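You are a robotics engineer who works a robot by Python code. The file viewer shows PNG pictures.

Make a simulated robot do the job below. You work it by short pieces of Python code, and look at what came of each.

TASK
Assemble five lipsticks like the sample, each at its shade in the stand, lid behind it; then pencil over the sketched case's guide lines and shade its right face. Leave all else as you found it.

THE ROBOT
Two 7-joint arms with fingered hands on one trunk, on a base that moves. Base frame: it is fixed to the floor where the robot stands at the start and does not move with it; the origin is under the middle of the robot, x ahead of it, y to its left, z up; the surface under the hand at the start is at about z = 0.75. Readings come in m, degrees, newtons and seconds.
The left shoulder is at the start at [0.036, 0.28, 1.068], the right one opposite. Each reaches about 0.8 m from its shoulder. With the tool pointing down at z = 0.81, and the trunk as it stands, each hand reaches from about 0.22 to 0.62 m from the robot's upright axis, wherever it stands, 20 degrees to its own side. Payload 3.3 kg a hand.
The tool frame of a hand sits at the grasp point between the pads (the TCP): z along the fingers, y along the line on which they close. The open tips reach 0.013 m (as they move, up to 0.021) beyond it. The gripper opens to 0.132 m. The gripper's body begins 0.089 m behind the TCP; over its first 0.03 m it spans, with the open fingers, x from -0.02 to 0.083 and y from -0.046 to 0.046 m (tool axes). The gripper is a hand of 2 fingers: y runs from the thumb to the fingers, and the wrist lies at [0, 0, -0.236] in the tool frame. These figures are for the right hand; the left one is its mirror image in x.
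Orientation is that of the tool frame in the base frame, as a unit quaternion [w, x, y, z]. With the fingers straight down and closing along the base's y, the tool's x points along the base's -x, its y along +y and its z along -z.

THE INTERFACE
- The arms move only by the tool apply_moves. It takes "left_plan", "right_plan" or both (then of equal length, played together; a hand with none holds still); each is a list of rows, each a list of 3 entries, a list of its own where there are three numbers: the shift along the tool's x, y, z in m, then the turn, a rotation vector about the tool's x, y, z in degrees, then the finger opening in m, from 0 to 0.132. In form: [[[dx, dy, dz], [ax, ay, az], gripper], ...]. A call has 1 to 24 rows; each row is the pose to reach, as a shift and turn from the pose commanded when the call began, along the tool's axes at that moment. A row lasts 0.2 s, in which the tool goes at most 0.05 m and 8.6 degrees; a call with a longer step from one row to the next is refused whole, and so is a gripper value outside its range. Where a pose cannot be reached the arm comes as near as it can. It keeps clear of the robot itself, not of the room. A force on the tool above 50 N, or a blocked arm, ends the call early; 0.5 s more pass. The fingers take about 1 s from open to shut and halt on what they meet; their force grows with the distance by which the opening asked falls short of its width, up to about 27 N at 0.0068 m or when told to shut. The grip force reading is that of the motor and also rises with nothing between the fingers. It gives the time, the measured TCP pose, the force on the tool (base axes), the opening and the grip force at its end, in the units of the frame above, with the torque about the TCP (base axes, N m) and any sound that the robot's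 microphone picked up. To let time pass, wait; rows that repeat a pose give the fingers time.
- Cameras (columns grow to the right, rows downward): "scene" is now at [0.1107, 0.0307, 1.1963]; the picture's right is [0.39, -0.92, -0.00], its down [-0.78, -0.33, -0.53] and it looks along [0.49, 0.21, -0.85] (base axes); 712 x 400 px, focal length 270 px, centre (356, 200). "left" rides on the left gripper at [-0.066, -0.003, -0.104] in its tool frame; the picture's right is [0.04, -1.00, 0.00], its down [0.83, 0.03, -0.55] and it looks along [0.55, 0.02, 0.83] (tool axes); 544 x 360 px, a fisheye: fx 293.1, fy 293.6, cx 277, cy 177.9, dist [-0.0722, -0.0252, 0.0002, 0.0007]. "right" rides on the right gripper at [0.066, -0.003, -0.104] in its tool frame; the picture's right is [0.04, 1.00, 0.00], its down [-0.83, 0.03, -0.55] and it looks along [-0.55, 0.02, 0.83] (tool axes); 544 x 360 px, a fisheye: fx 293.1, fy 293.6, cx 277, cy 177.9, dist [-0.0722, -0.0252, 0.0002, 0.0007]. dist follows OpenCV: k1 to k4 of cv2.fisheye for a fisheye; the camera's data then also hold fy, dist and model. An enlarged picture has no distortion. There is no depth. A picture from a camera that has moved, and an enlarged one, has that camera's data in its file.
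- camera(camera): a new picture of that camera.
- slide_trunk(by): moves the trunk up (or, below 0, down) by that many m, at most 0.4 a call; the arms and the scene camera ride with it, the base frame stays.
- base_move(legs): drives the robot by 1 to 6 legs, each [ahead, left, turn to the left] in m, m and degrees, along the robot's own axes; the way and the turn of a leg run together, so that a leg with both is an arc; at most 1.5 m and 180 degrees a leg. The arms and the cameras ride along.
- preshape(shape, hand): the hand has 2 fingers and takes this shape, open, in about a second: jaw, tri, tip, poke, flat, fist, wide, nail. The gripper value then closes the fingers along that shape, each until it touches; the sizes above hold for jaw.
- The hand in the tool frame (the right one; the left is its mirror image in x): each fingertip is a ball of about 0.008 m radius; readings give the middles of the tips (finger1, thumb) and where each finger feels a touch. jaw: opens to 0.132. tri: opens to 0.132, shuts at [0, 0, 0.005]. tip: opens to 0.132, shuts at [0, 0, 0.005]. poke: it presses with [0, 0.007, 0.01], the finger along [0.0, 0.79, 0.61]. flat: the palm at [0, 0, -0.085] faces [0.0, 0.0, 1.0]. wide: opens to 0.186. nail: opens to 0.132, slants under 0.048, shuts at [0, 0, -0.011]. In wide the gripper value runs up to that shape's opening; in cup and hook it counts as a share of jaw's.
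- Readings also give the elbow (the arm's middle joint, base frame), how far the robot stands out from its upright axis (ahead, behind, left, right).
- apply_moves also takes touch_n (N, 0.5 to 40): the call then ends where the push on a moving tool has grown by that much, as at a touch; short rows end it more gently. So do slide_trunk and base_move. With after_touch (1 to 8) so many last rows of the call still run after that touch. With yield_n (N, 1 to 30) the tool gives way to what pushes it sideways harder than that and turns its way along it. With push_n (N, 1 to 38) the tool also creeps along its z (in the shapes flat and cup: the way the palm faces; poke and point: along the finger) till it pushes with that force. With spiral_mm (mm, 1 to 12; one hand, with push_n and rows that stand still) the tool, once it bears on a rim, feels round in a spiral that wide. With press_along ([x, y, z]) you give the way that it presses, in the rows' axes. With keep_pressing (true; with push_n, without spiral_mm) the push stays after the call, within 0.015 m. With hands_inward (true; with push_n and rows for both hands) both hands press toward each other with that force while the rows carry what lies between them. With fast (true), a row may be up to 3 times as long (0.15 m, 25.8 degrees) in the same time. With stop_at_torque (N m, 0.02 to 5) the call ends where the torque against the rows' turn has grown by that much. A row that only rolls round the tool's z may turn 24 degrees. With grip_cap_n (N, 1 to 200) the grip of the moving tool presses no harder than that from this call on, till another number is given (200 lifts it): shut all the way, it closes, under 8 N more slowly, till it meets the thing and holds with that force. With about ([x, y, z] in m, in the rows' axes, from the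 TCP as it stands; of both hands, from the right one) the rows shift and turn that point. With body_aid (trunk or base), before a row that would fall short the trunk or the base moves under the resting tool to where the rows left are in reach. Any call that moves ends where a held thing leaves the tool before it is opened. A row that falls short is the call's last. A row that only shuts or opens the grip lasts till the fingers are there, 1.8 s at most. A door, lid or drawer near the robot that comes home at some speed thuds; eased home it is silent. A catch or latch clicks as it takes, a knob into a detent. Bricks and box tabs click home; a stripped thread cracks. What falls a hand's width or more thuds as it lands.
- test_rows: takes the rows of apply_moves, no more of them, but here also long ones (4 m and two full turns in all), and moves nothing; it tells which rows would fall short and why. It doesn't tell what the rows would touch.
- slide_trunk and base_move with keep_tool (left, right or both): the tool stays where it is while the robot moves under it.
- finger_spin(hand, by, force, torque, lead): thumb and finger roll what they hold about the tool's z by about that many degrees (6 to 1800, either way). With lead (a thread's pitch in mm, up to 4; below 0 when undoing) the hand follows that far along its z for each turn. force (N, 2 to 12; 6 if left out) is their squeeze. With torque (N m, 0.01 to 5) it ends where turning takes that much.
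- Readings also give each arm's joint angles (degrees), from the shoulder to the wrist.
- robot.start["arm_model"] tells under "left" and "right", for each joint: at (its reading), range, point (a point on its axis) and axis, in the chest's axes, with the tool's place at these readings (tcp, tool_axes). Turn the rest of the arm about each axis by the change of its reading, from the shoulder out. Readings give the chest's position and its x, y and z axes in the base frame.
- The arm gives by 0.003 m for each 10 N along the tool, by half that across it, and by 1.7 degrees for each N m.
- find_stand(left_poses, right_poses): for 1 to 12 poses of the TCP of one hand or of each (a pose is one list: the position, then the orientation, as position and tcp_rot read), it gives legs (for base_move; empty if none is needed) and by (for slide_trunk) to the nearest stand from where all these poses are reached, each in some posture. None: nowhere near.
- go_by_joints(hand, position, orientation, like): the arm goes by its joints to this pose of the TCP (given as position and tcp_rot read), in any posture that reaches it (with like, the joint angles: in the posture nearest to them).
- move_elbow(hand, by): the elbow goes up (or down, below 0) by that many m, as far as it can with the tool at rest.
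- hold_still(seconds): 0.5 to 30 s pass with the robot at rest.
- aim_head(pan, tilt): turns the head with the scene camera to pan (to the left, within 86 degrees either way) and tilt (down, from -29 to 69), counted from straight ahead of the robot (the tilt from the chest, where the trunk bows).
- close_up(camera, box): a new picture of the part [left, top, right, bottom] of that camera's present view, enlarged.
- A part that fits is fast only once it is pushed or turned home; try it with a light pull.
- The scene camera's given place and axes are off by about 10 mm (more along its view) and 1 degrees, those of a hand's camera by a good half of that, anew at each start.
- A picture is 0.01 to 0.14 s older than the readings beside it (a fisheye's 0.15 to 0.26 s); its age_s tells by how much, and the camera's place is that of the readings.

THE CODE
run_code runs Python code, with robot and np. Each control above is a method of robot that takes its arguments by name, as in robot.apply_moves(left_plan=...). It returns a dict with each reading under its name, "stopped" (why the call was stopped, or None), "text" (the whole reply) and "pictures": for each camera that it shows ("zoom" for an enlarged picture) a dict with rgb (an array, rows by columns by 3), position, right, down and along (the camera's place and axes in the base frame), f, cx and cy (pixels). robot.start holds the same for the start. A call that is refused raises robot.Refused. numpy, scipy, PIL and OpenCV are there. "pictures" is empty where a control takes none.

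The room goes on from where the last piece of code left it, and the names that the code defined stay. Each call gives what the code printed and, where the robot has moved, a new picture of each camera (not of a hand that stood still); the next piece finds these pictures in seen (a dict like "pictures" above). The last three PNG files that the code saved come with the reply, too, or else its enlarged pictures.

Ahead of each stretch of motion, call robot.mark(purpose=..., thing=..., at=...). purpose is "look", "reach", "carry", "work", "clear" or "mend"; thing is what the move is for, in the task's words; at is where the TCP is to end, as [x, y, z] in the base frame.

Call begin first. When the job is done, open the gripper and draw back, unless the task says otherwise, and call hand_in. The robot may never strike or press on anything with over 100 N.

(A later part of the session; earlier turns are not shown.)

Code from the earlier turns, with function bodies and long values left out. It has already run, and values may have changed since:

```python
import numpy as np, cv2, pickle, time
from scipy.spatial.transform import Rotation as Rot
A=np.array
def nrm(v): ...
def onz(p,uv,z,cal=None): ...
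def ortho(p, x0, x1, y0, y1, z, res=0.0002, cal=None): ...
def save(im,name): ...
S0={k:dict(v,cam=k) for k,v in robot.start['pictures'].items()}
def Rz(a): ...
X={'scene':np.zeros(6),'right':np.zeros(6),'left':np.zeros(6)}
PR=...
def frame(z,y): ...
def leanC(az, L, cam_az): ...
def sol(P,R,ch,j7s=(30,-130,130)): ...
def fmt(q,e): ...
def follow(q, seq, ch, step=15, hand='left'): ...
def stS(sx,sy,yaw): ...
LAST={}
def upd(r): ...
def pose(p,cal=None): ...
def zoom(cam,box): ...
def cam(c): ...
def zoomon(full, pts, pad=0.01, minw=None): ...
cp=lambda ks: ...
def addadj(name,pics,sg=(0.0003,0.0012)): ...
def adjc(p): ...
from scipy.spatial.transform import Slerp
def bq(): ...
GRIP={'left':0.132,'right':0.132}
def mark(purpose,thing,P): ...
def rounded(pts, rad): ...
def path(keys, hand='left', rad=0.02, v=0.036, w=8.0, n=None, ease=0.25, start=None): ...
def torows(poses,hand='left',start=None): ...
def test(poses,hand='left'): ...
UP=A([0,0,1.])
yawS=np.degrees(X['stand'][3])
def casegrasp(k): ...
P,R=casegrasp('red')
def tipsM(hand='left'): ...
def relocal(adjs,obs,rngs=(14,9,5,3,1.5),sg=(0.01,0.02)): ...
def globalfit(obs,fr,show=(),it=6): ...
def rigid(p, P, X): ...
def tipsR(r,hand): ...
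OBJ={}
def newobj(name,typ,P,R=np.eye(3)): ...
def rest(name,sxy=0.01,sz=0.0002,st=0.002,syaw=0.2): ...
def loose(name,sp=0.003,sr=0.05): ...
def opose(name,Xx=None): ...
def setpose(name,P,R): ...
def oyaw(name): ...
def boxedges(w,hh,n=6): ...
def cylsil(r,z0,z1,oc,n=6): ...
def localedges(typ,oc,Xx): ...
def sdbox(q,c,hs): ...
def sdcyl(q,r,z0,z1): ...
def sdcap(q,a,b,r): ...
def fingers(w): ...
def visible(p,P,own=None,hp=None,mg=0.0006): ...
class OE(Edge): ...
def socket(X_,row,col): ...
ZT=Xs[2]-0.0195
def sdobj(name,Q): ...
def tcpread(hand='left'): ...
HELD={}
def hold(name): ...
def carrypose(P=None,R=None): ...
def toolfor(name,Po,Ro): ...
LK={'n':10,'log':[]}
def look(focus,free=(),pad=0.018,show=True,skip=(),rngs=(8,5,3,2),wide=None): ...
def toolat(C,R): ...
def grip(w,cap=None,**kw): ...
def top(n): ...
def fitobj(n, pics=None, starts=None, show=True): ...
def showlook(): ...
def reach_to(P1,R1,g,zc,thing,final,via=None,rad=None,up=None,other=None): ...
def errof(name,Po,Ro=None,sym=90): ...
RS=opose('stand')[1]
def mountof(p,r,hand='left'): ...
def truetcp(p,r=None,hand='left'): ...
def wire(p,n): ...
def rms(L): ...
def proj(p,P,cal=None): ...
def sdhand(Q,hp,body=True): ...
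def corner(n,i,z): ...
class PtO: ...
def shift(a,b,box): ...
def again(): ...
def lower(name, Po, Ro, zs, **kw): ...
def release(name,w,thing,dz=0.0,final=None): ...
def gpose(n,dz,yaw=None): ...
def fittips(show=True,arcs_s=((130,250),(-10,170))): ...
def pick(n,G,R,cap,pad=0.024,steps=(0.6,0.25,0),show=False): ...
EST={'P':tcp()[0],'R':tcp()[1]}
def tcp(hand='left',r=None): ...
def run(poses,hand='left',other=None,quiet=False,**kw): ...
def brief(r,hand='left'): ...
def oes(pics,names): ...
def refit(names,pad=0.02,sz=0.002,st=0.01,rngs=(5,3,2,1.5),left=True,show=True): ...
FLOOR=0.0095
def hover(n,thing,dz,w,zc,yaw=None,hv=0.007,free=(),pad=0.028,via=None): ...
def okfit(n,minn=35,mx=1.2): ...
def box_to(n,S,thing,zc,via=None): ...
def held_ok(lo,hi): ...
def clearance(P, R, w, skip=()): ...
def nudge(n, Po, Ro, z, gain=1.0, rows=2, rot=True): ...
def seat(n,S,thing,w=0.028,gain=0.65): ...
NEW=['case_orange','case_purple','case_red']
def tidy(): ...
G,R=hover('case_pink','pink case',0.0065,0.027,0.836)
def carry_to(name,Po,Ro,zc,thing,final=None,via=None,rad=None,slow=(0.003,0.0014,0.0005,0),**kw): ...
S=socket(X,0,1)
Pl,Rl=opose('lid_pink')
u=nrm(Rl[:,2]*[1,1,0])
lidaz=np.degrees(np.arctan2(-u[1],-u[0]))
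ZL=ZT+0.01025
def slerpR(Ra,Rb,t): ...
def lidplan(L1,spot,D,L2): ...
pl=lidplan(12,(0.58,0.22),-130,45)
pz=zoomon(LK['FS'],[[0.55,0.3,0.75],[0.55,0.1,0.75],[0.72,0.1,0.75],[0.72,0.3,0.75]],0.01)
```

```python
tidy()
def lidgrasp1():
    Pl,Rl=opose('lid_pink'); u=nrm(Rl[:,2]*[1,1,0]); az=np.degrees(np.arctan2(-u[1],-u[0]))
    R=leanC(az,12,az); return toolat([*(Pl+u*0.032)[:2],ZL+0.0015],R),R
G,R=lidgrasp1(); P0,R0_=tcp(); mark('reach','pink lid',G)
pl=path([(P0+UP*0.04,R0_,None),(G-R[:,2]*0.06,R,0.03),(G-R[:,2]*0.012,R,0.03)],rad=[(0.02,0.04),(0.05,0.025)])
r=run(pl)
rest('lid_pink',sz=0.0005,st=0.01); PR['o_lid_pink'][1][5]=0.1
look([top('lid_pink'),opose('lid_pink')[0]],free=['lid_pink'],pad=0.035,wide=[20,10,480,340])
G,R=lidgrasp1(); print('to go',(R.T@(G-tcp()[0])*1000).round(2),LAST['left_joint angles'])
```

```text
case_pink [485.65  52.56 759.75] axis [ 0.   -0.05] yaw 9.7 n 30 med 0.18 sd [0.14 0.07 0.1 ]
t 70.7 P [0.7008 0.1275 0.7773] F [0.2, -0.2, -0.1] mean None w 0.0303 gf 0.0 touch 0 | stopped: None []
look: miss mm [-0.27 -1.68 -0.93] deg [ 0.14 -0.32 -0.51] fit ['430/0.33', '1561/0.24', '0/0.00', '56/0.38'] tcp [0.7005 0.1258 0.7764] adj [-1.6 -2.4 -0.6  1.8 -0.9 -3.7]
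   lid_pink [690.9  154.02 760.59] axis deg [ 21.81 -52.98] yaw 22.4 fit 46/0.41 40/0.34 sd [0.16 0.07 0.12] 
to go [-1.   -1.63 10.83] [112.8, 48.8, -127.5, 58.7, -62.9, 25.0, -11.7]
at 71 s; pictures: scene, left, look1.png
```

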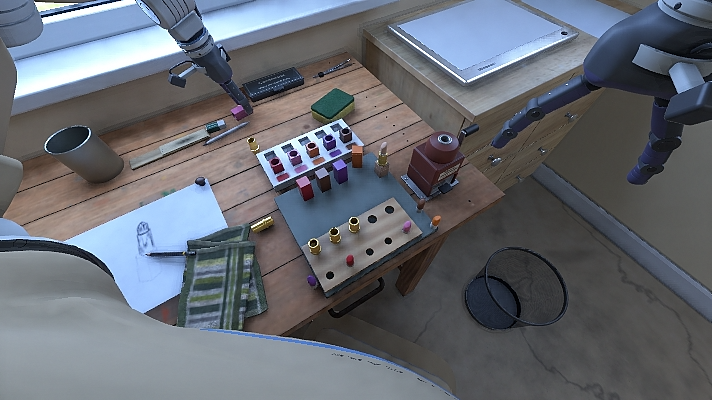

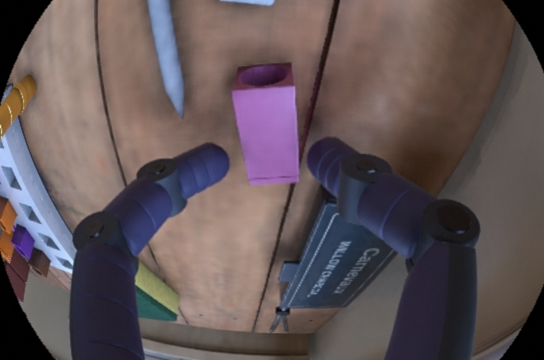

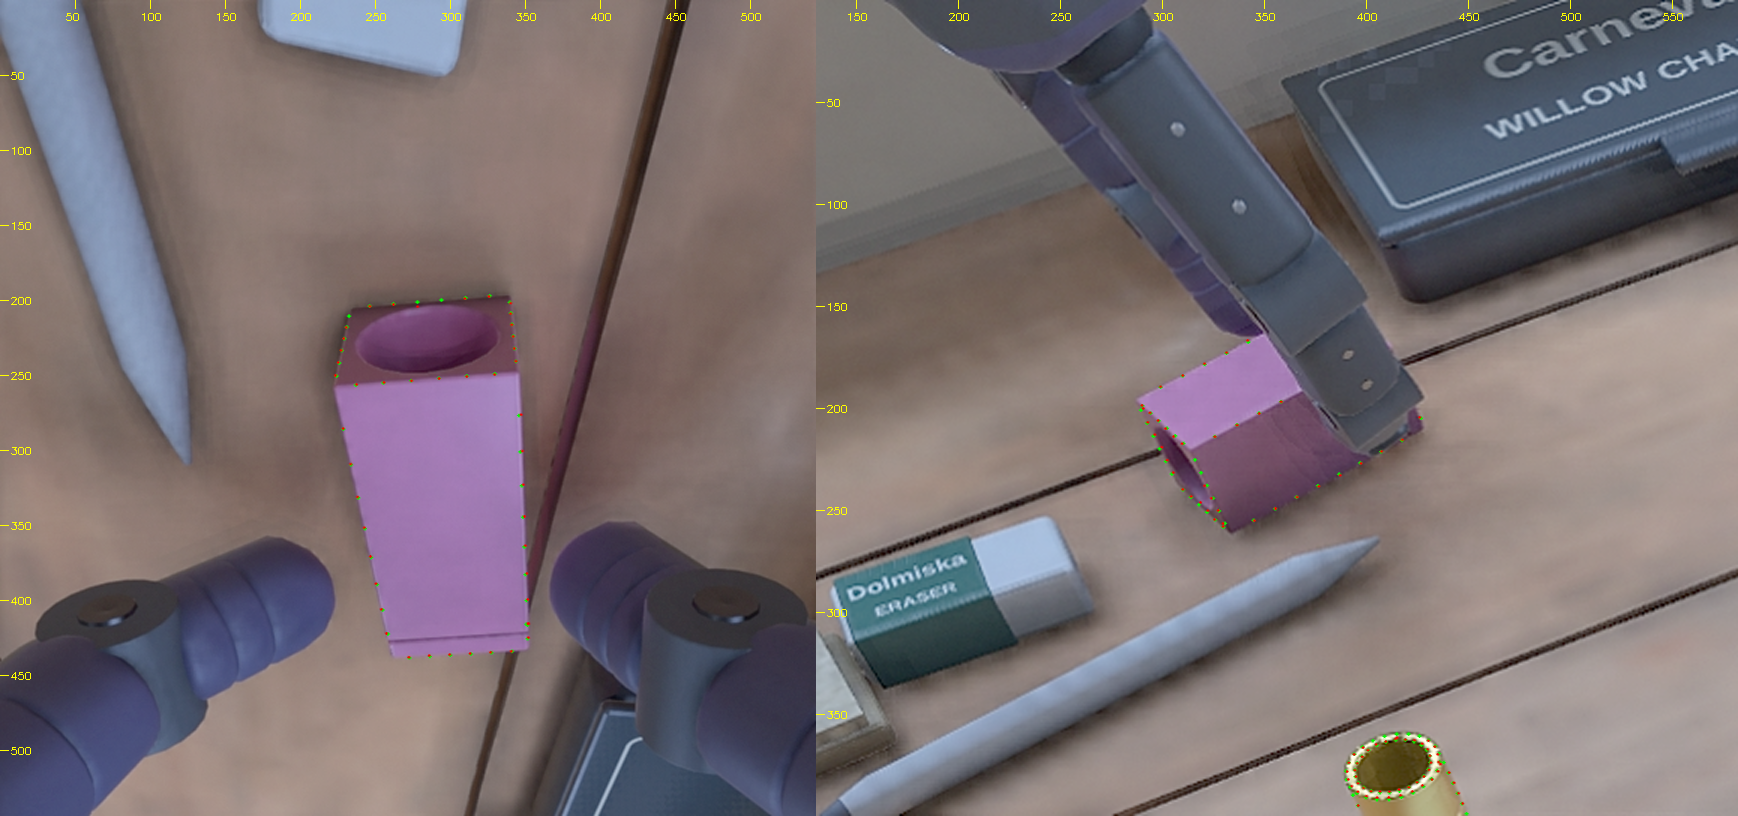

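```python
print('box corner',onz(LK['ts'],(428.5,147),ZT))
_look=look
def pick(n,G,R,cap,pad=0.024,steps=(0.6,0.25,0),show=False,gain=0.7,wide=None):
    P0,_=tcp(); d=(P0-G)@R[:,2]; g=GRIP['left']; lat=(P0-G)-R[:,2]*d; G0=G; G=G+lat*(1-gain)
    rows=[(G+R[:,2]*d*s,R,g) for s in steps]+[(G,R,0.0)]
    Pb,Rb=opose(n)
    r=run(rows,grip_cap_n=cap); HELD.clear(); HELD[n]=(R.T@(Pb-G0),R.T@Rb)
    look([top(n),opose(n)[0]],pad=pad,wait=False,show=show,wide=wide)
    print('  grasp miss mm',(R.T@(tcp()[0]-G0)*1000).round(2))
pick('lid_pink',G,R,10,pad=0.028,show=True,gain=0.9,wide=[20,10,480,340],steps=(0.7,0.4,0.15,0))
print(opose('lid_pink')[1], held_ok(0.016,0.023))
```

```text
box corner [0.74   0.1015 0.7497]
t 73.3 P [0.7024 0.1251 0.7656] F [0.7, 0.7, 0.1] mean None w 0.0189 gf 10.2 touch 2 | stopped: None []
look: miss mm [-0.16  0.17  0.53] deg [ 0.07 -0.24  0.44] fit ['313/0.33', '1551/0.24', '0/0.00', '57/0.32'] tcp [0.7023 0.1253 0.7661] adj [-2.4 -2.3 -1.   0.2 -3.4 -3.3]
   lid_pink [691.27 154.42 761.13] axis deg [ 21.93 -52.93] yaw 22.5 fit 45/0.34 36/0.29 sd [0.18 0.07 0.14] ('in hand', array([-31.48,  -1.15,  -1.58]))
  grasp miss mm [-0.    0.24 -0.57]
[[ 0.9238 -0.0035  0.3828]
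 [ 0.3828  0.0106 -0.9238]
 [-0.0008  0.9999  0.0112]] True
at 73 s; pictures: scene, left, look2.png
```

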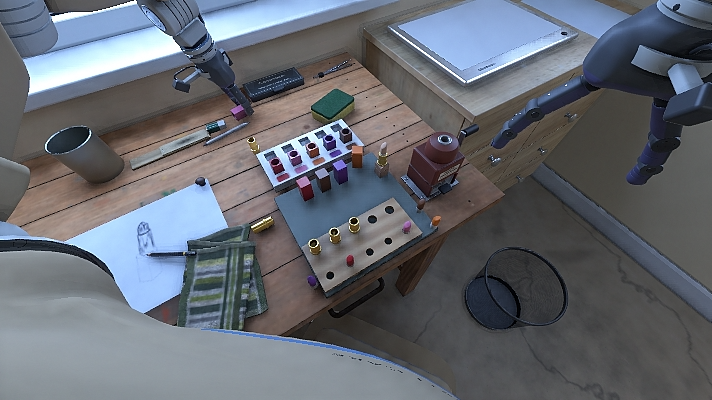

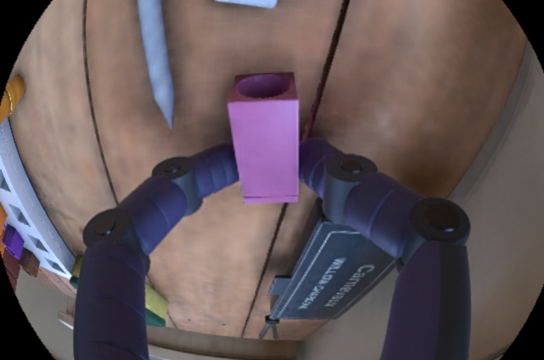

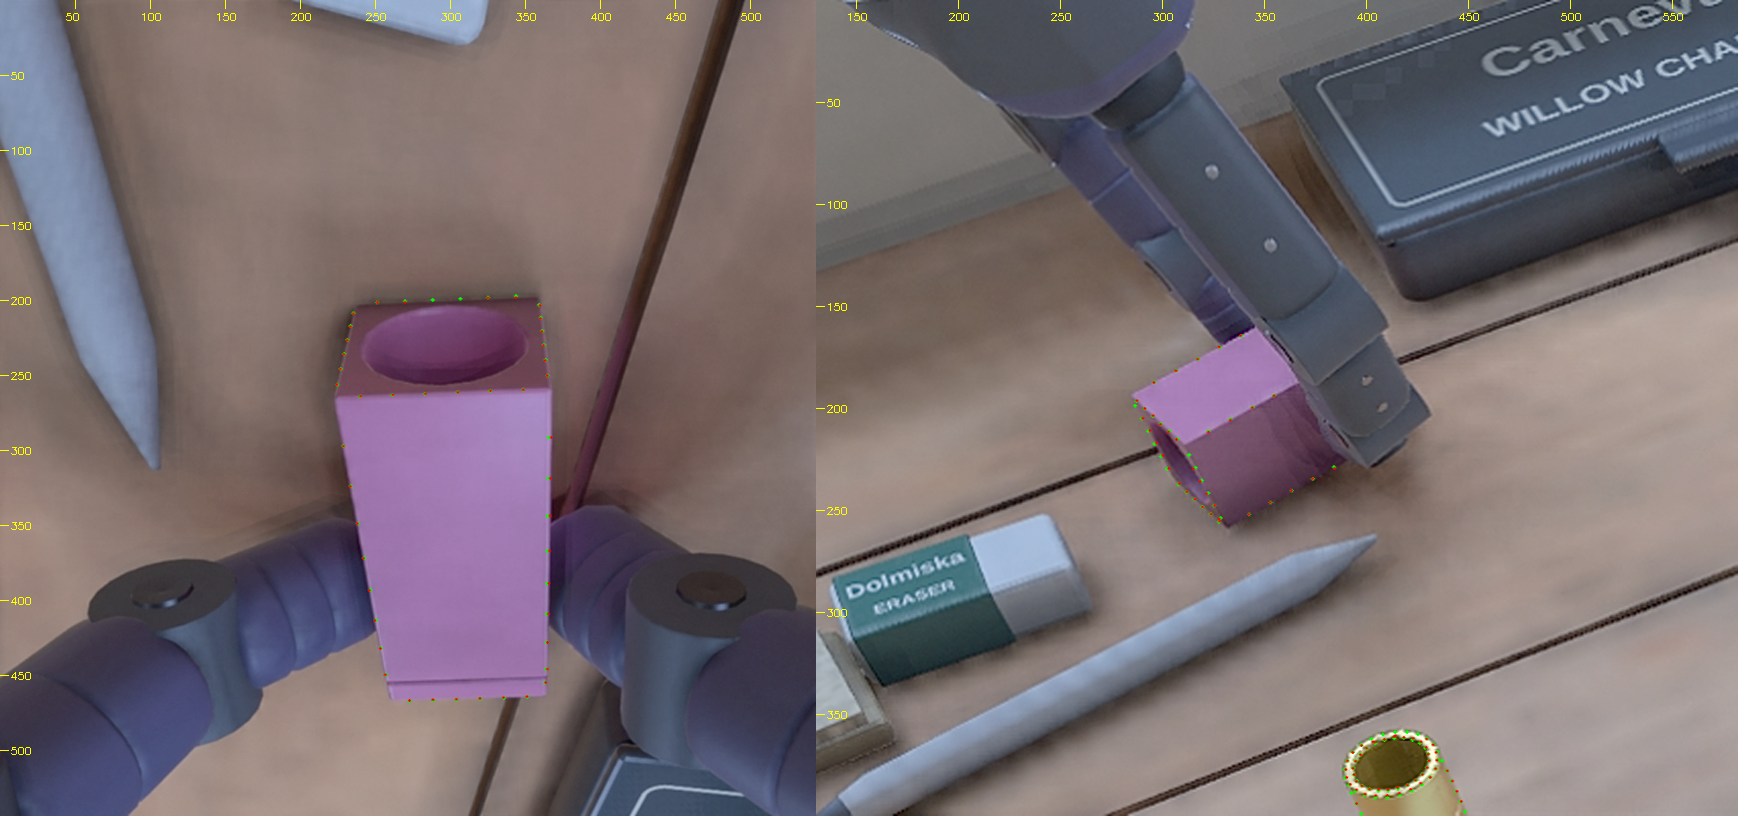

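```python
phi=np.radians(151); u2=A([np.cos(phi),np.sin(phi),0]); Ro=frame(u2,UP); Po=A([0.58,0.22,ZL+0.0004])-u2*0.032
P0,R0_=tcp(); P1,R1=toolfor('lid_pink',Po,Ro); mark('carry','pink lid',P1)
pl=path([(P0+UP*0.028,R0_,None),((P0+P1)/2+UP*0.035,slerpR(R0_,R1,0.55),None),(P1+UP*0.022,R1,None),(P1+UP*0.003,R1,None)],rad=[(0.014,0.02),0.05,(0.02,0.01)],w=8.4)
print(len(pl),test(pl).split('\nleft fing')[0])
r=run(pl); carrypose()
r=run([(P1+UP*z,R1,0.0) for z in (0.0018,0.0008,0,-0.0007)],touch_n=2.5); carrypose()
look([top('lid_pink'),opose('lid_pink')[0]],pad=0.028,wide=[20,10,524,340]); print(opose('lid_pink')[1],LAST['left_joint angles'],LAST['left_mean force'])
```

```text
Traceback (most recent call last):
  File "code68", line 4, in <module>
    pl=path([(P0+UP*0.028,R0_,None),((P0+P1)/2+UP*0.035,slerpR(R0_,R1,0.55),None),(P1+UP*0.022,R1,None),(P1+UP*0.003,R1,None)],rad=[(0.014,0.02),0.05,(0.02,0.01)],w=8.4)
ValueError: setting an array element with a sequence. The requested array has an inhomogeneous shape after 1 dimensions. The detected shape was (3,) + inhomogeneous part.
at 73 s; pictures: none, as the robot has not moved
```

```python
_rounded=globals().get('_rounded',rounded)
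def rounded(pts,rad):
    if isinstance(rad,(list,tuple)): rad=[tuple(x) if isinstance(x,(list,tuple)) else (x,x) for x in rad]
    return _rounded(pts,rad)
pl=path([(P0+UP*0.028,R0_,None),((P0+P1)/2+UP*0.035,slerpR(R0_,R1,0.55),None),(P1+UP*0.022,R1,None),(P1+UP*0.003,R1,None)],rad=[(0.014,0.02),0.05,(0.02,0.01)],w=8.4)
t_=test(pl).split('\nleft fing')[0]; print(len(pl),t_); assert 'every row' in t_
r=run(pl); carrypose()
r=run([(P1+UP*z,R1,0.0) for z in (0.0018,0.0008,0,-0.0007)],touch_n=2.5); carrypose()
look([top('lid_pink'),opose('lid_pink')[0]],pad=0.028,wide=[20,10,524,340]); print(opose('lid_pink')[1],LAST['left_joint angles'],LAST['left_mean force'])
```

```text
21 every row is in reach
t 77.9 P [0.5812 0.2205 0.7681] F [0.0, 0.1, 0.2] mean None w 0.019 gf 10.1 touch 2 | stopped: None []
t 79.0 P [0.5812 0.2205 0.7644] F [-0.1, 0.1, -0.3] mean None w 0.019 gf 10.3 touch 2 | stopped: None []
look: miss mm [0.75 0.54 2.8 ] deg [0.11 0.59 0.14] fit ['633/0.41', '1561/0.24', '0/0.00', '118/0.24'] tcp [0.582  0.221  0.7672] adj [ 1.9 -1.4 -0.4  3.1 -4.9 -4.7]
   lid_pink [608.28 205.06 761.4 ] axis deg [-50.35  27.33] yaw -118.5 fit 44/0.60 38/0.29 sd [0.1  0.08 0.1 ] ('in hand', array([-31.28,  -1.39,  -0.73]))
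[[-0.4765  0.0291 -0.8787]
 [-0.8789  0.0098  0.4769]
 [ 0.0225  0.9995  0.0209]] [127.0, 52.1, -146.8, 84.1, -71.3, 30.3, -141.1] [0.17, -0.27, 0.16]
at 80 s; pictures: scene, left, look0.png
```

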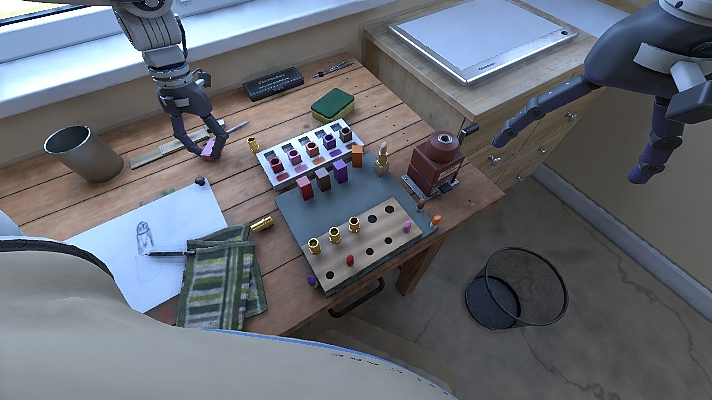

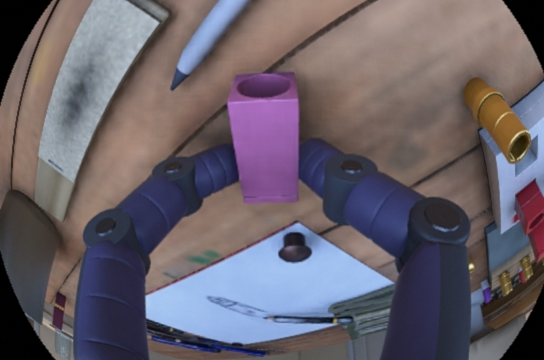

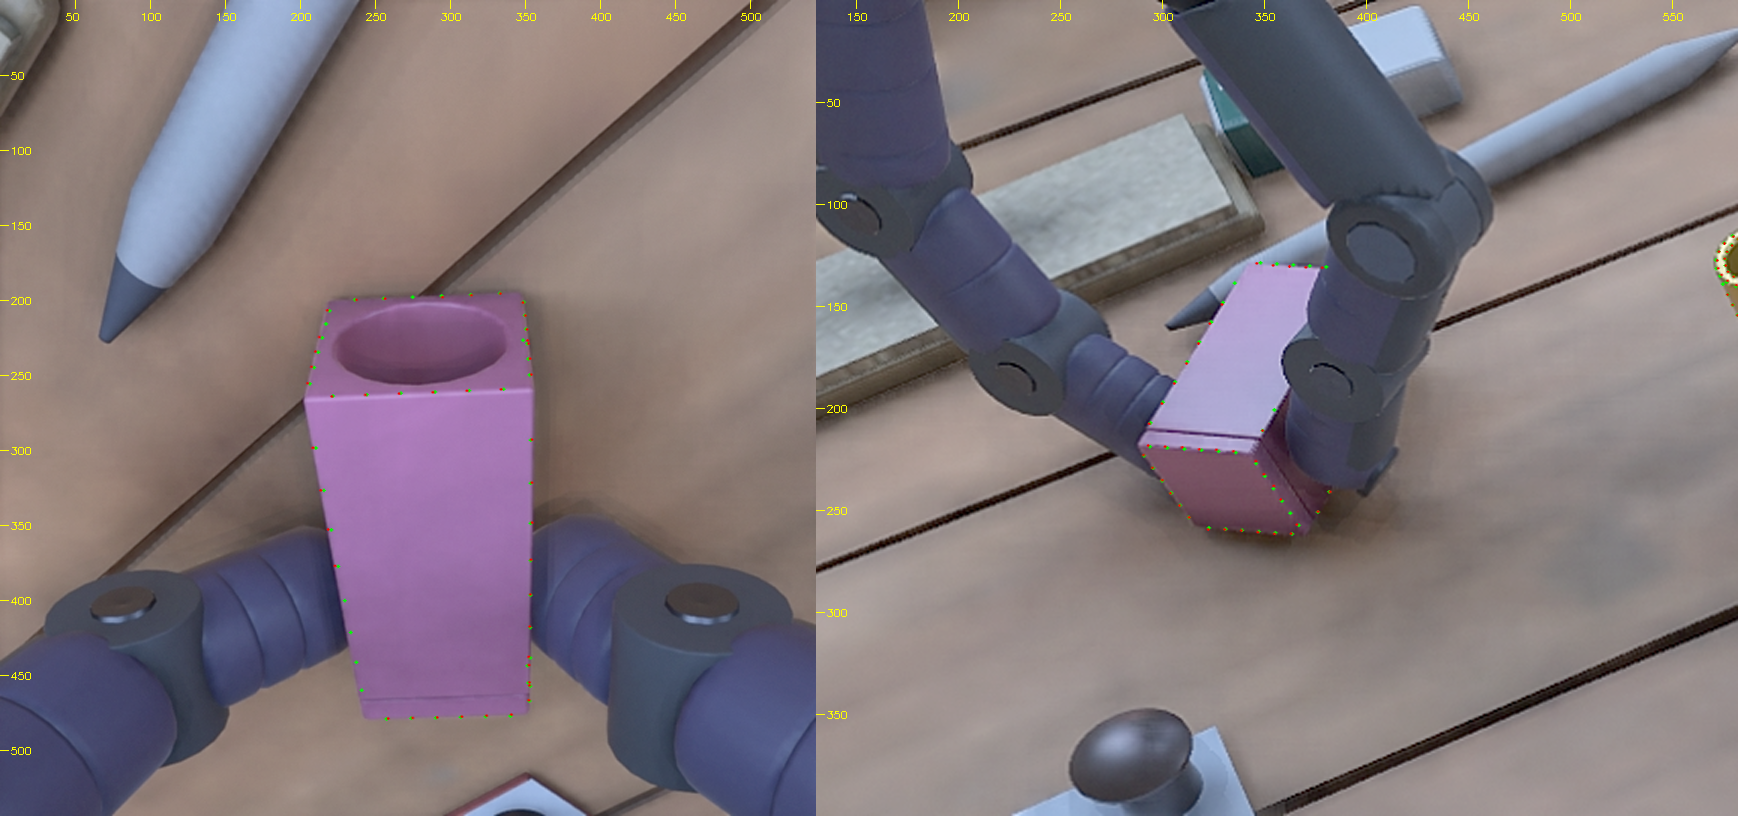

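```python
Pl,Rl=opose('lid_pink'); u2=nrm(Rl[:,2]*[1,1,0]); phi=np.degrees(np.arctan2(u2[1],u2[0])); Plf=A([Pl[0],Pl[1],ZL+0.0002])
def lidgrasp2(Pl,u2):
    phi=np.degrees(np.arctan2(u2[1],u2[0])); R=leanC(phi,50,phi-180); return toolat(A([*(Pl+u2*0.0382)[:2],ZL+0.0008]),R),R
G2,R2=lidgrasp2(Plf,u2); P0,R0_=tcp(); P0=P0-UP*0.0017
Rf=leanC(yawS+90,40,yawS+90); Gf=toolat(socket(X,1,1)+UP*(0.0382-FLOOR),Rf)
seq=[(P0,R0_)]+[(P0+(G2-P0)*t,slerpR(R0_,R2,t)) for t in (0.25,0.5,0.75,1)]+[(G2+UP*0.03,R2)]+[(G2+(Gf-G2)*t*[1,1,0]+UP*(0.03+0.05*min(1,t*2)),slerpR(R2,Rf,t)) for t in (0.12,0.25,0.4,0.55,0.7,0.85,1)]+[(Gf,Rf)]
t_=test([(P,R,0.03) for P,R in seq]).split('\nleft fing')[0]; print(t_); assert 'every row' in t_
release('lid_pink',0.03,'pink lid',dz=-0.0017,final=(Plf,frame(u2,UP)))
mark('reach','pink lid',G2); P0,R0_=tcp()
r=run(path([((P0+G2)/2+UP*0.002,slerpR(P0 is None or R0_,R2,0.5),None),(G2+UP*0.0015,R2,None)],w=8.0))
rest('lid_pink',sz=0.0004,st=0.01); PR['o_lid_pink'][1][5]=0.1
look([top('lid_pink'),opose('lid_pink')[0]],free=['lid_pink'],pad=0.028,wide=[20,10,524,340]); print(opose('lid_pink')[1],LAST['left_joint angles'])
Pl,Rl=opose('lid_pink'); G2,R2=lidgrasp2(Pl,nrm(Rl[:,2]*[1,1,0])); print('to go',(R2.T@(G2-tcp()[0])*1000).round(2),(G2-tcp()[0])*1000)
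```

```text
every row is in reach
t 80.9 P [0.582  0.221  0.7655] F [0.3, 1.1, 0.3] mean None w 0.0307 gf 0.0 touch 0 | stopped: None []
t 83.4 P [0.572  0.225  0.7651] F [-0.7, -0.2, 0.2] mean None w 0.0307 gf 0.0 touch 0 | stopped: None []
look: miss mm [0.59 0.04 0.09] deg [ 0.79  1.96 -0.24] fit ['298/0.24', '1551/0.22', '0/0.00', '117/0.24'] tcp [0.5726 0.225  0.7652] adj [ 2.  -0.2 -0.6  2.7 -1.2 -1.2]
   lid_pink [608.45 204.63 759.9 ] axis deg [-50.16  27.69] yaw -118.9 fit 47/0.67 37/0.17 sd [0.12 0.08 0.12] 
[[-0.4833  0.0119 -0.8754]
 [-0.8755 -0.0073  0.4832]
 [-0.0006  0.9999  0.014 ]] [135.3, 125.5, -139.3, 139.3, -44.2, -46.3, -172.8]
to go [ 1.31 -0.32  0.91] [-0.2823 -0.2123 -1.5898]
at 84 s; pictures: scene, left, look1.png
```

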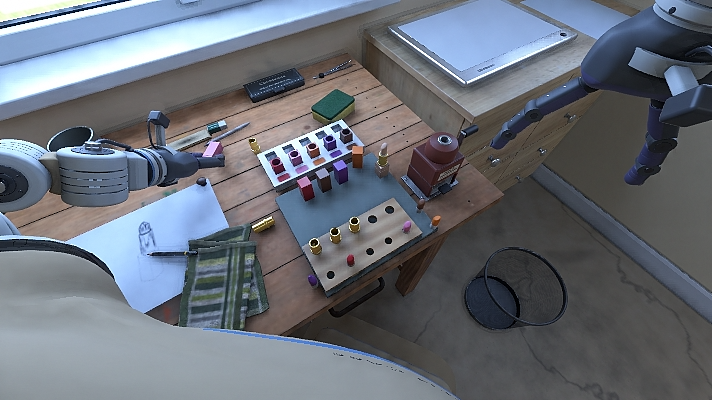

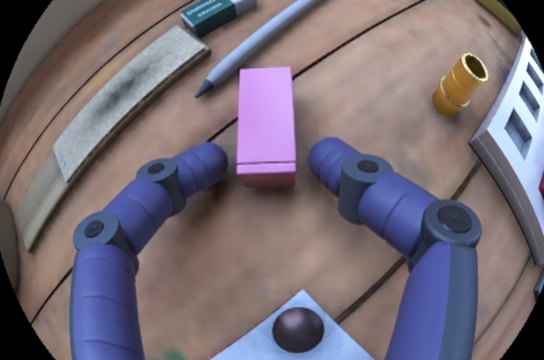

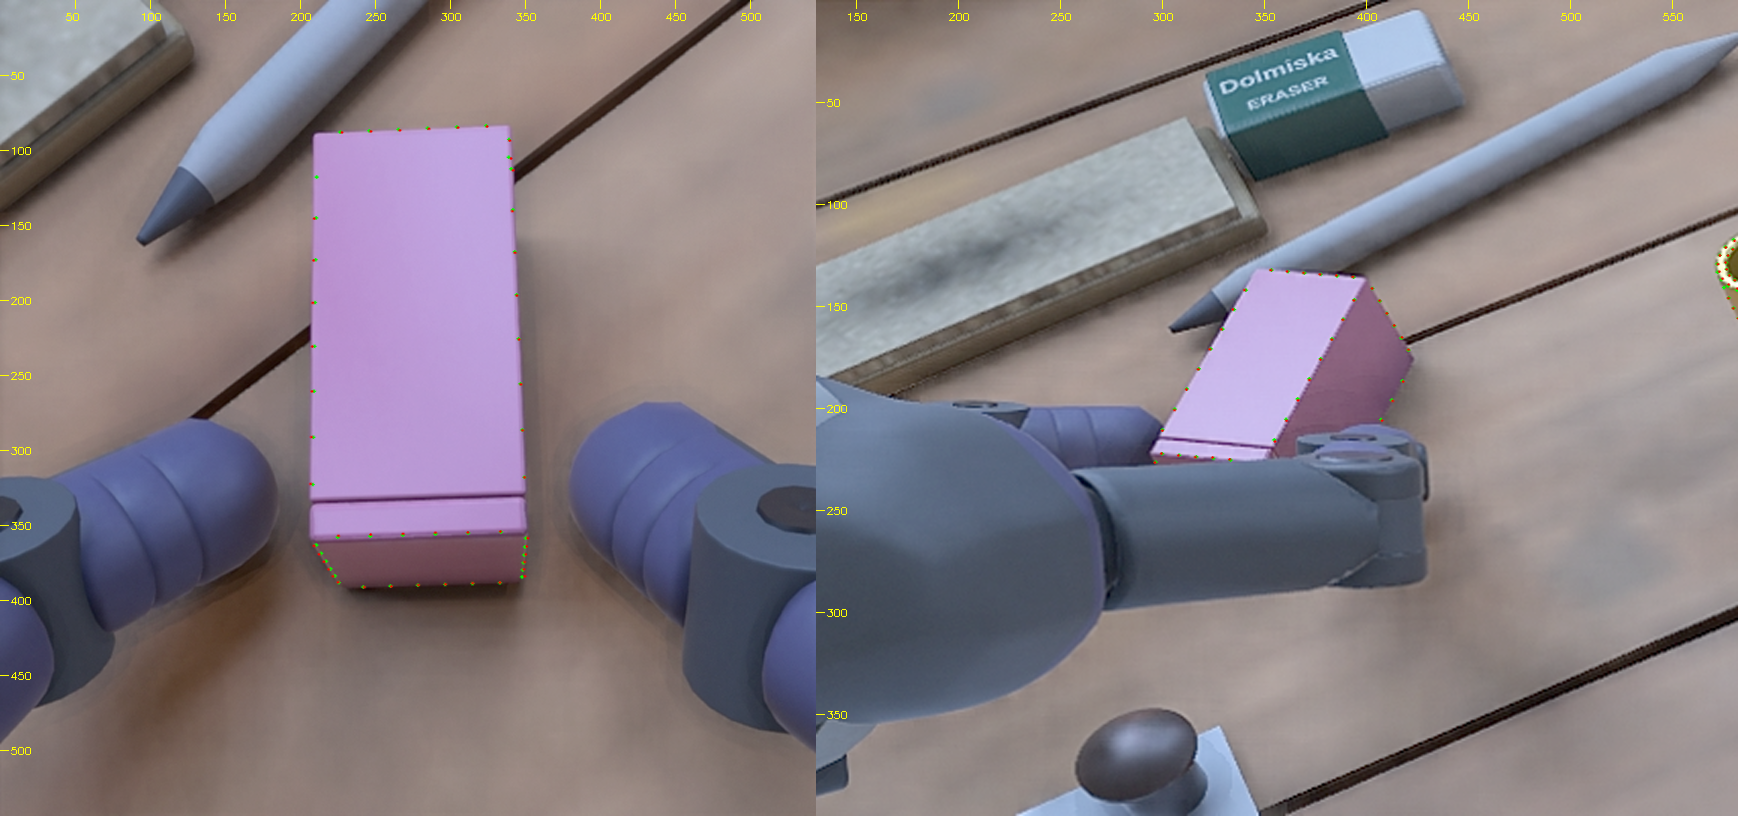

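```python
def cmdpose():
    # the commanded pose, from what test_rows says of the fingertips (nothing moves)
    import re
    def mid(sh):
        t=robot.test_rows(left_plan=[[sh,[0,0,0],GRIP['left']]])['text']; v=A(eval(t.split('(base frame): ')[1].split('\n')[0])); return v,t.split('\n')[0][:40]
    v0,_=mid([0,0,0]); out=[]
    for k in range(3):
        e=np.zeros(3); e[k]=0.9; va,ta=mid([float(x) for x in e]); vb,tb=mid([float(-x) for x in e]); out.append((va-vb).mean(0)/1.8)
    return v0,A(out).T
v0,Rc=cmdpose(); print(v0,Rc,np.linalg.norm(Rc,axis=0)); print(bq()[0].T@R2); print(bq()[0].T@tcp()[1])
```

```text
[[0.588 0.242 0.761]
 [0.564 0.202 0.762]] [[-0.5844  0.4822  0.6528]
 [ 0.3186  0.8758 -0.3619]
 [-0.7464 -0.0033 -0.6656]] [1.0001 0.9998 1.    ]
[[-0.5618  0.4859  0.6695]
 [ 0.3124  0.874  -0.3722]
 [-0.766  -0.     -0.6428]]
[[-0.5885  0.4833  0.6481]
 [ 0.3213  0.8754 -0.3612]
 [-0.7419 -0.0043 -0.6705]]
at 84 s; pictures: scene
```

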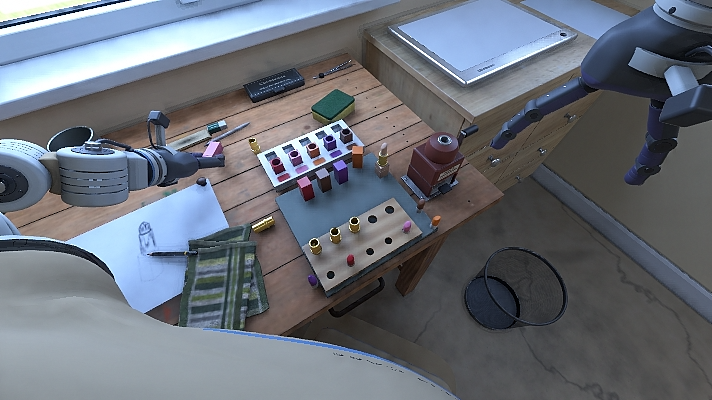

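```python
lib9 = r'''
def cmdpose(n=4):
    # commanded pose in the map's frame, from the fingertips that test_rows names (nothing moves)
    rs=np.random.default_rng(1); S=[];V=[]
    for k in range(n):
        sh=nrm([[1,1,1],[1,-1,-1],[-1,1,-1],[-1,-1,1]][k%4]+rs.normal(size=3)*0.1)*rs.uniform(2.5,3.5)
        t=robot.test_rows(left_plan=[[[float(x) for x in sh],[0,0,0],GRIP['left']]])['text']
        V.append(A(eval(t.split('(base frame): ')[1].split('\n')[0])).mean(0)); S.append(sh)
    S=A(S);V=A(V); Ro,_=Rot.align_vectors(V-V.mean(0),S-S.mean(0)); Rc=Ro.as_matrix()
    mid=(V-S@Rc.T).mean(0); Q,t=bq()
    return Q@(mid-Rc@A(LAST['left_fingertips']).mean(0))+t,Q@Rc
CMD={}
def sync(n=8):
    CMD['P'],CMD['R']=cmdpose(n)
BIAS={'b':np.zeros(3),'v':1.0e-6,'dR':np.eye(3),'log':[]}
def aim():
    # where the hand is expected to land for the present command
    return CMD['P']+BIAS['b'],BIAS['dR']@CMD['R']
def torows(poses,hand='left',start=None):
    if hand!='left':
        P0,Rs=start or tcp(hand)
        return [[[float(x) for x in Rs.T@(P-P0)],[float(x) for x in np.degrees(Rot.from_matrix(Rs.T@R).as_rotvec())],float(np.clip(g,0,0.132))] for P,R,g in poses]
    P0,Ra=aim(); Rc=CMD['R']
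    return [[[float(x) for x in Rc.T@(P-P0)],[float(x) for x in np.degrees(Rot.from_matrix(Ra.T@R).as_rotvec())],float(np.clip(g,0,0.132))] for P,R,g in poses]
def run(poses,hand='left',other=None,quiet=False,**kw):
    assert hand=='left'
    for i in range(0,len(poses),24):
        ch=poses[i:i+24]; rows=torows(ch); a={'left_plan':rows}
        if other is not None and i==0: a['right_plan']=other
        r=upd(robot.apply_moves(**a,**kw)); GRIP[hand]=ch[-1][2]; Pb=CMD['P'].copy()
        CMD['P']=CMD['P']+CMD['R']@A(rows[-1][0]); CMD['R']=CMD['R']@Rot.from_rotvec(np.radians(rows[-1][1])).as_matrix()
        special=r['stopped'] or any(k in kw for k in('push_n','yield_n','body_aid')) or 'short' in r['text']
        Pc,Rc=cmdpose(8 if special else 4)
        if special or np.linalg.norm(Pc-CMD['P'])>0.0015 or np.degrees(Rot.from_matrix(Rc@CMD['R'].T).magnitude())>0.2:
            if not special: print('!! commanded pose differs',(Pc-CMD['P'])*1000,np.degrees(Rot.from_matrix(Rc@CMD['R'].T).as_rotvec()))
            CMD['P'],CMD['R']=Pc,Rc
        BIAS['v']+=(0.003*np.linalg.norm(CMD['P']-Pb))**2+(0.00005)**2+(0.0006*np.radians(np.linalg.norm(rows[-1][1])))**2
        if r['stopped']: break
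    EST['P'],EST['R']=aim()
    if not quiet: brief(r,hand)
    return r
def learn(free_air=True):
    P,R=tcp(); e=P-CMD['P']; dR=R@CMD['R'].T; k=BIAS['v']/(BIAS['v']+0.0005**2) if free_air else 0
    BIAS['b']=BIAS['b']+k*(e-BIAS['b']); BIAS['v']*=(1-k)
    if free_air: BIAS['dR']=slerpR(BIAS['dR'],dR,0.7)
    BIAS['log'].append((P,e,np.degrees(Rot.from_matrix(dR).as_rotvec()),free_air))
    print('  true-cmd mm',(e*1000).round(2),'deg',BIAS['log'][-1][2].round(2),'bias',(BIAS['b']*1000).round(2),'k %.2f'%k)
def look(*a,free_air=True,**kw):
    _look(*a,**kw); learn(free_air)
def grip(w,cap=None,**kw):
    P,R=aim()
    if cap: kw['grip_cap_n']=cap
    return run([(P,R,w)],**kw)
def release(name,w,thing,dz=0.0,final=None):
    P,R=aim(); mark('clear',thing,P)
    rows=([(P+UP*dz,R,GRIP['left'])] if dz else [])+[(P+UP*dz,R,w)]
    r=run(rows); carrypose(); HELD.clear()
    if final is not None: setpose(name,*final)
    rest(name,sz=0.001,st=0.01); return r
_path=globals().get('_path',path)
def path(keys,hand='left',start=None,**kw):
    return _path(keys,hand,start=start or (aim() if hand=='left' else None),**kw)
def pick(n,G,R,cap,pad=0.024,steps=(0.6,0.25,0),show=False,wide=None):
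    P0,_=aim(); d=(P0-G)@R[:,2]; g=GRIP['left']
    rows=[(G+R[:,2]*d*s,R,g) for s in steps]+[(G,R,0.0)]
    Pb,Rb=opose(n)
    r=run(rows,grip_cap_n=cap); HELD.clear(); HELD[n]=(R.T@(Pb-G),R.T@Rb)
    look([top(n),opose(n)[0]],pad=pad,wait=False,show=show,wide=wide)
def seat(n,S,thing,w=0.028):
    z0=(aim()[0]-toolfor(n,S,RS)[0])[2]*1000
    zs=[z for z in ([z0-(z0-0.7)*0.5,0.7] if z0>1.5 else [max(z0-0.5,0.3)])]+[-1.0,-3.5,-6.5,-8.6,-9.6]
    r=lower(n,S,RS,A(zs)*1e-3,touch_n=4)
    if r['stopped'] and opose(n)[0][2]-S[2]>-0.006: print('NOT IN'); return False
    release(n,w,thing,final=(S-UP*FLOOR,RS)); NEW.append(n); return True
'''
open('lib9.py','w').write(lib9); exec(lib9)
t=time.time(); sync(); print(time.time()-t,CMD, cmdpose(4)); BIAS['v']=1e-4; learn()
P,R=aim(); pick('lid_pink',P-UP*0.001,R,10,pad=0.028,steps=(0,),wide=[20,10,524,340],show=True)
S=socket(X,1,1); Pl,Rl=opose('lid_pink')
# the lid's own axes that end up along the stand's
Rup=[RS@Rz(k*np.pi/2) for k in range(4)]; Ro=max(Rup,key=lambda Q:-(toolfor('lid_pink',S,Q)[1][:,2]@RS[:,1]))
print(toolfor('lid_pink',S,Ro), clearance(*toolfor('lid_pink',S-UP*FLOOR,Ro),0.026,['lid_pink']))
```

```text
Traceback (most recent call last):
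  File "code72", line 78, in <module>
    t=time.time(); sync(); print(time.time()-t,CMD, cmdpose(4)); BIAS['v']=1e-4; learn()
                   ~~~~^^
Refused: 1.9614816958698493 is not a number from -1.5 to 1.5
at 84 s; pictures: none, as the robot has not moved
```

```python
lib9=lib9.replace("rs.uniform(2.5,3.5)","rs.uniform(1.5,1.9)")
open('lib9.py','w').write(lib9); exec(lib9)
t=time.time(); sync(); print(time.time()-t,CMD, cmdpose(4)); BIAS['v']=1e-4; learn()
assert np.linalg.norm(BIAS['b'])<0.006
P,R=aim(); pick('lid_pink',P-UP*0.001,R,10,pad=0.028,steps=(0,),wide=[20,10,524,340],show=True)
S=socket(X,1,1); Pl,Rl=opose('lid_pink')
Rup=[RS@Rz(k*np.pi/2) for k in range(4)]; Ro=max(Rup,key=lambda Q:-(toolfor('lid_pink',S,Q)[1][:,2]@RS[:,1]))
print(toolfor('lid_pink',S,Ro), clearance(*toolfor('lid_pink',S-UP*FLOOR,Ro),0.026,['lid_pink']))
```

```text
14.113531351089478 {'P': array([0.572 , 0.2255, 0.7644]), 'R': array([[-0.5853,  0.4796,  0.6537],
       [ 0.317 ,  0.8775, -0.3599],
       [-0.7462, -0.0034, -0.6657]])} (array([0.572 , 0.2255, 0.7645]), array([[-0.5853,  0.4797,  0.6537],
       [ 0.3171,  0.8774, -0.3599],
       [-0.7462, -0.0034, -0.6657]]))
  true-cmd mm [ 0.62 -0.54  0.75] deg [ 0.13  0.35 -0.07] bias [ 0.61 -0.54  0.75] k 1.00
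t 85.3 P [0.5726 0.225  0.7642] F [-0.4, -0.1, 0.6] mean None w 0.0184 gf 9.6 touch 2 | stopped: None []
look: miss mm [-0.2  -1.16 -0.54] deg [ 0.07  0.16 -0.03] fit ['291/0.26', '1543/0.22', '0/0.00', '119/0.22'] tcp [0.5724 0.2238 0.7636] adj [-0.2 -0.7 -0.   1.7  1.4 -1.9]
   lid_pink [607.02 203.74 760.17] axis deg [-50.5   27.02] yaw -118.1 fit 48/0.52 37/0.19 sd [0.1  0.07 0.1 ] ('in hand', array([-24.3 ,  -0.98,  31.97]))
  true-cmd mm [ 0.42 -1.7   0.21] deg [ 0.16  0.4  -0.08] bias [ 0.51 -1.12  0.48] k 0.50
(array([0.5254, 0.0612, 0.8093]), array([[ 0.1243, -0.985 ,  0.1197],
       [-0.7503, -0.1722, -0.6382],
       [ 0.6493, -0.0105, -0.7605]])) [('case_pink', 0.8), ('case_red', 16.6), ('stand', 18.1)]
at 85 s; pictures: scene, left, look2.png
```

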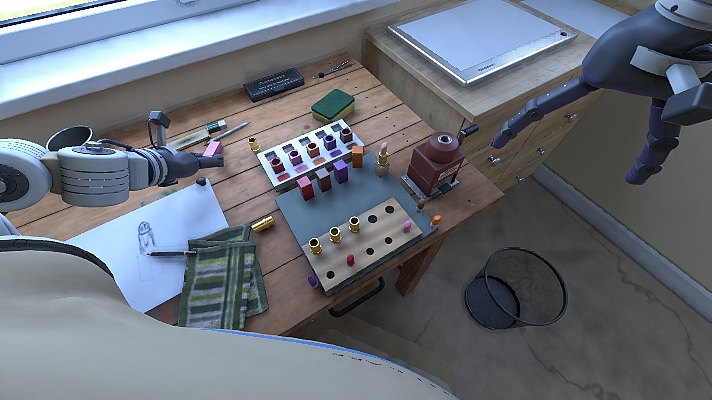

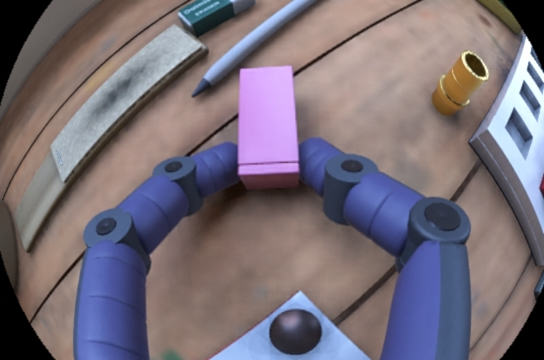

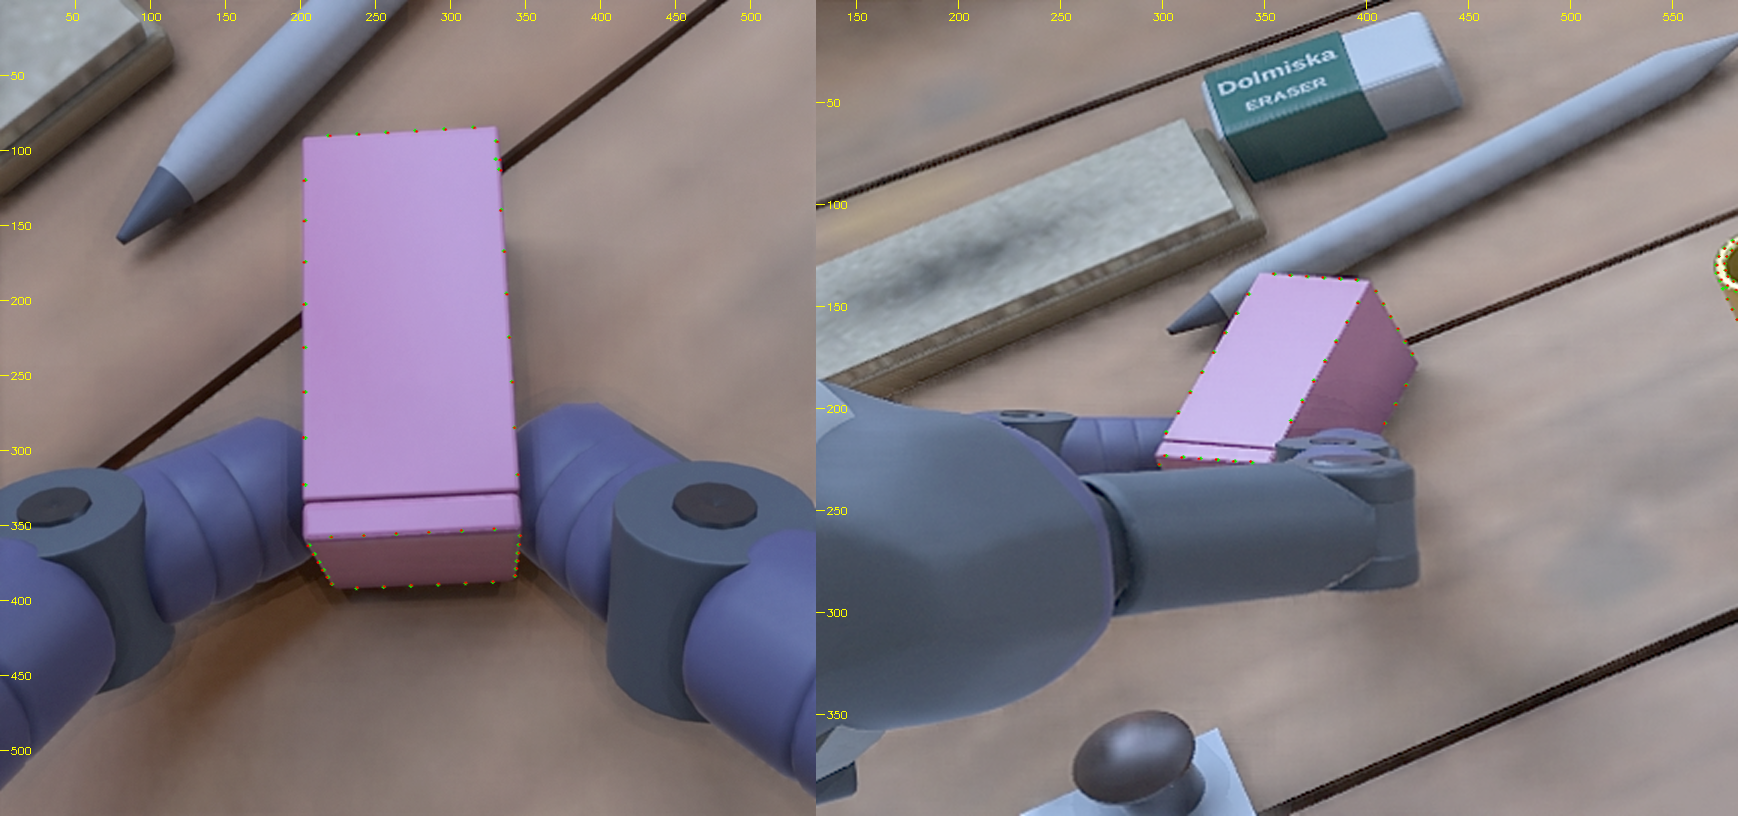

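```python
def swept(pl,skip=(),w=None):
    # least gap of fingers, hand body, camera and held part to the modelled things along a path
    out={}
    body=A([[x,y,z] for x in(-0.022,0.022) for y in(-0.046,0,0.046) for z in(-0.089,-0.12)]+[[x,y,z] for x in(-0.083,-0.06,-0.04) for y in(-0.02,0.02) for z in(-0.089,-0.125)]+[[0.05*np.cos(a),0.05*np.sin(a),z] for a in np.arange(0,6.28,0.8) for z in(-0.18,-0.26)])
    for i,(P,R,g) in enumerate(pl):
        g=w or (g if g>0.005 else LAST['left_gripper_width']); Q=[P+body@R.T]; rr=[np.zeros(len(body))]; tag=['body']*len(body)
        for F in fingers(g):
            for a,b,r0 in zip(F[:-1],F[1:],(0.0088,0.0098,0.011)):
                Q.append(P+(a+(b-a)*np.linspace(0,1,8)[:,None])@R.T); rr.append(np.full(8,r0)); tag+=['finger']*8
        for n,(t,Ro) in HELD.items():
            ty=OBJ[n]['typ'] if n in OBJ else None; hh={'case':0.032,'lid':0.045,'sleeve':0.039,'bullet':0.036}[ty]; r0={'case':0.0103,'lid':0.0103,'sleeve':0.009,'bullet':0.006}[ty]
            L=A([[x,y,z] for x in(-r0,r0) for y in(-r0,r0) for z in(0,hh/2,hh)])*([0.75,0.75,1] if ty in('sleeve','bullet') else 1); Q.append(P+(t+L@Ro.T)@R.T); rr.append(np.zeros(12)); tag+=['part']*12
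        Q=np.vstack(Q); rr=np.concatenate(rr)
        D={n:sdobj(n,Q)-rr for n in OBJ if n not in skip and n not in HELD}; D['table']=Q[:,2]-rr-ZT
        D['sharpener']=sdbox((Q-[0.347,-0.189,0.81])@Rz(0.17),0,A([0.036,0.036,0.058]))-rr
        for n,d in D.items():
            j=d.argmin(); k=(n,tag[j])
            if k not in out or d[j]<out[k][0]: out[k]=(d[j],i)
    return [(k[0],k[1],round(float(v[0])*1000,1),v[1]) for k,v in sorted(out.items(),key=lambda t:t[1][0])[:6]]
P0,R0_=aim(); P1,R1=toolfor('lid_pink',S+UP*0.004,Ro); zc=0.848
keys=[(P0+UP*0.025,R0_,None)]+[(A([*(P0+(P1-P0)*a)[:2],z]),slerpR(R0_,R1,t),None) for a,z,t in ((0.15,0.83,0.3),(0.55,zc,0.7))]+[(A([P1[0],P1[1],zc]),R1,None),(P1+UP*0.003,R1,None)]
pl=path(keys,rad=[(0.012,0.02),0.04,0.04,(0.025,0.014)],w=8.4)+[(P1+UP*0.001,R1,0.0),(P1,R1,0.0)]
t_=test(pl).split('\nleft fing')[0]; print(len(pl),t_,swept(pl))
```

```text
23 every row is in reach [('stand', 'part', 4.0, 22), ('table', 'part', 11.0, 0), ('case_pink', 'finger', 14.2, 22), ('slvfar', 'part', 15.2, 13), ('case_pink', 'part', 21.4, 19), ('case_red', 'finger', 26.3, 22)]
at 85 s; pictures: scene
```

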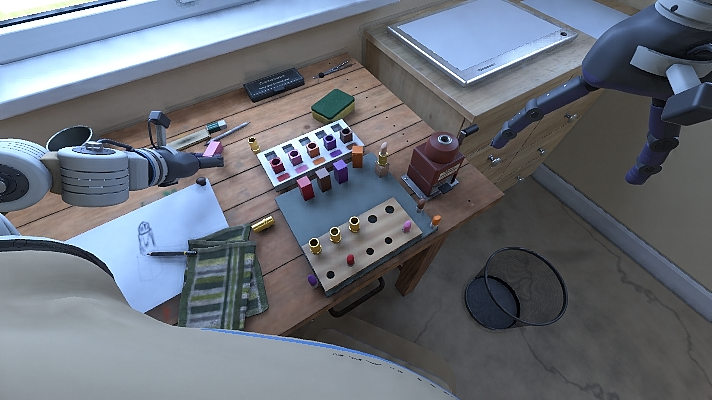

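```python
mark('carry','pink lid',toolfor('lid_pink',S-UP*FLOOR,Ro)[0])
r=run(pl); carrypose()
look([top('lid_pink'),S],pad=0.022); errof('lid_pink',S,Ro); print(LAST['left_joint angles'])
```

```text
t 90.1 P [0.5254 0.0612 0.8133] F [-0.9, -0.1, -0.5] mean None w 0.0183 gf 9.7 touch 2 | stopped: None []
look: miss mm [-1.79 -0.2  -1.06] deg [-0.39 -0.45  0.08] fit ['486/0.30', '1536/0.24', '114/0.47', '475/0.30'] tcp [0.5236 0.0611 0.8123] adj [-1.6 -0.  -1.   0.4 -3.4 -3.2]
   lid_pink [525.82  59.02 772.16] axis deg [-0.96 -0.6 ] yaw 10.9 fit 49/1.25 41/0.45 sd [0.09 0.09 0.05] ('in hand', array([-24.51,  -1.12,  31.87]))
  true-cmd mm [-1.28 -1.32 -0.58] deg [-0.25 -0.1   0.01] bias [-1.12 -1.3  -0.49] k 0.91
  to go (stand axes) mm [ 1.39 -0.02 -2.91] tilt [-0.96 -0.6 ] turn [-0.6   0.96 -1.02]
[98.7, 84.0, -98.6, 126.3, -45.2, -6.5, 2.5]
at 91 s; pictures: scene, left, look0.png
```

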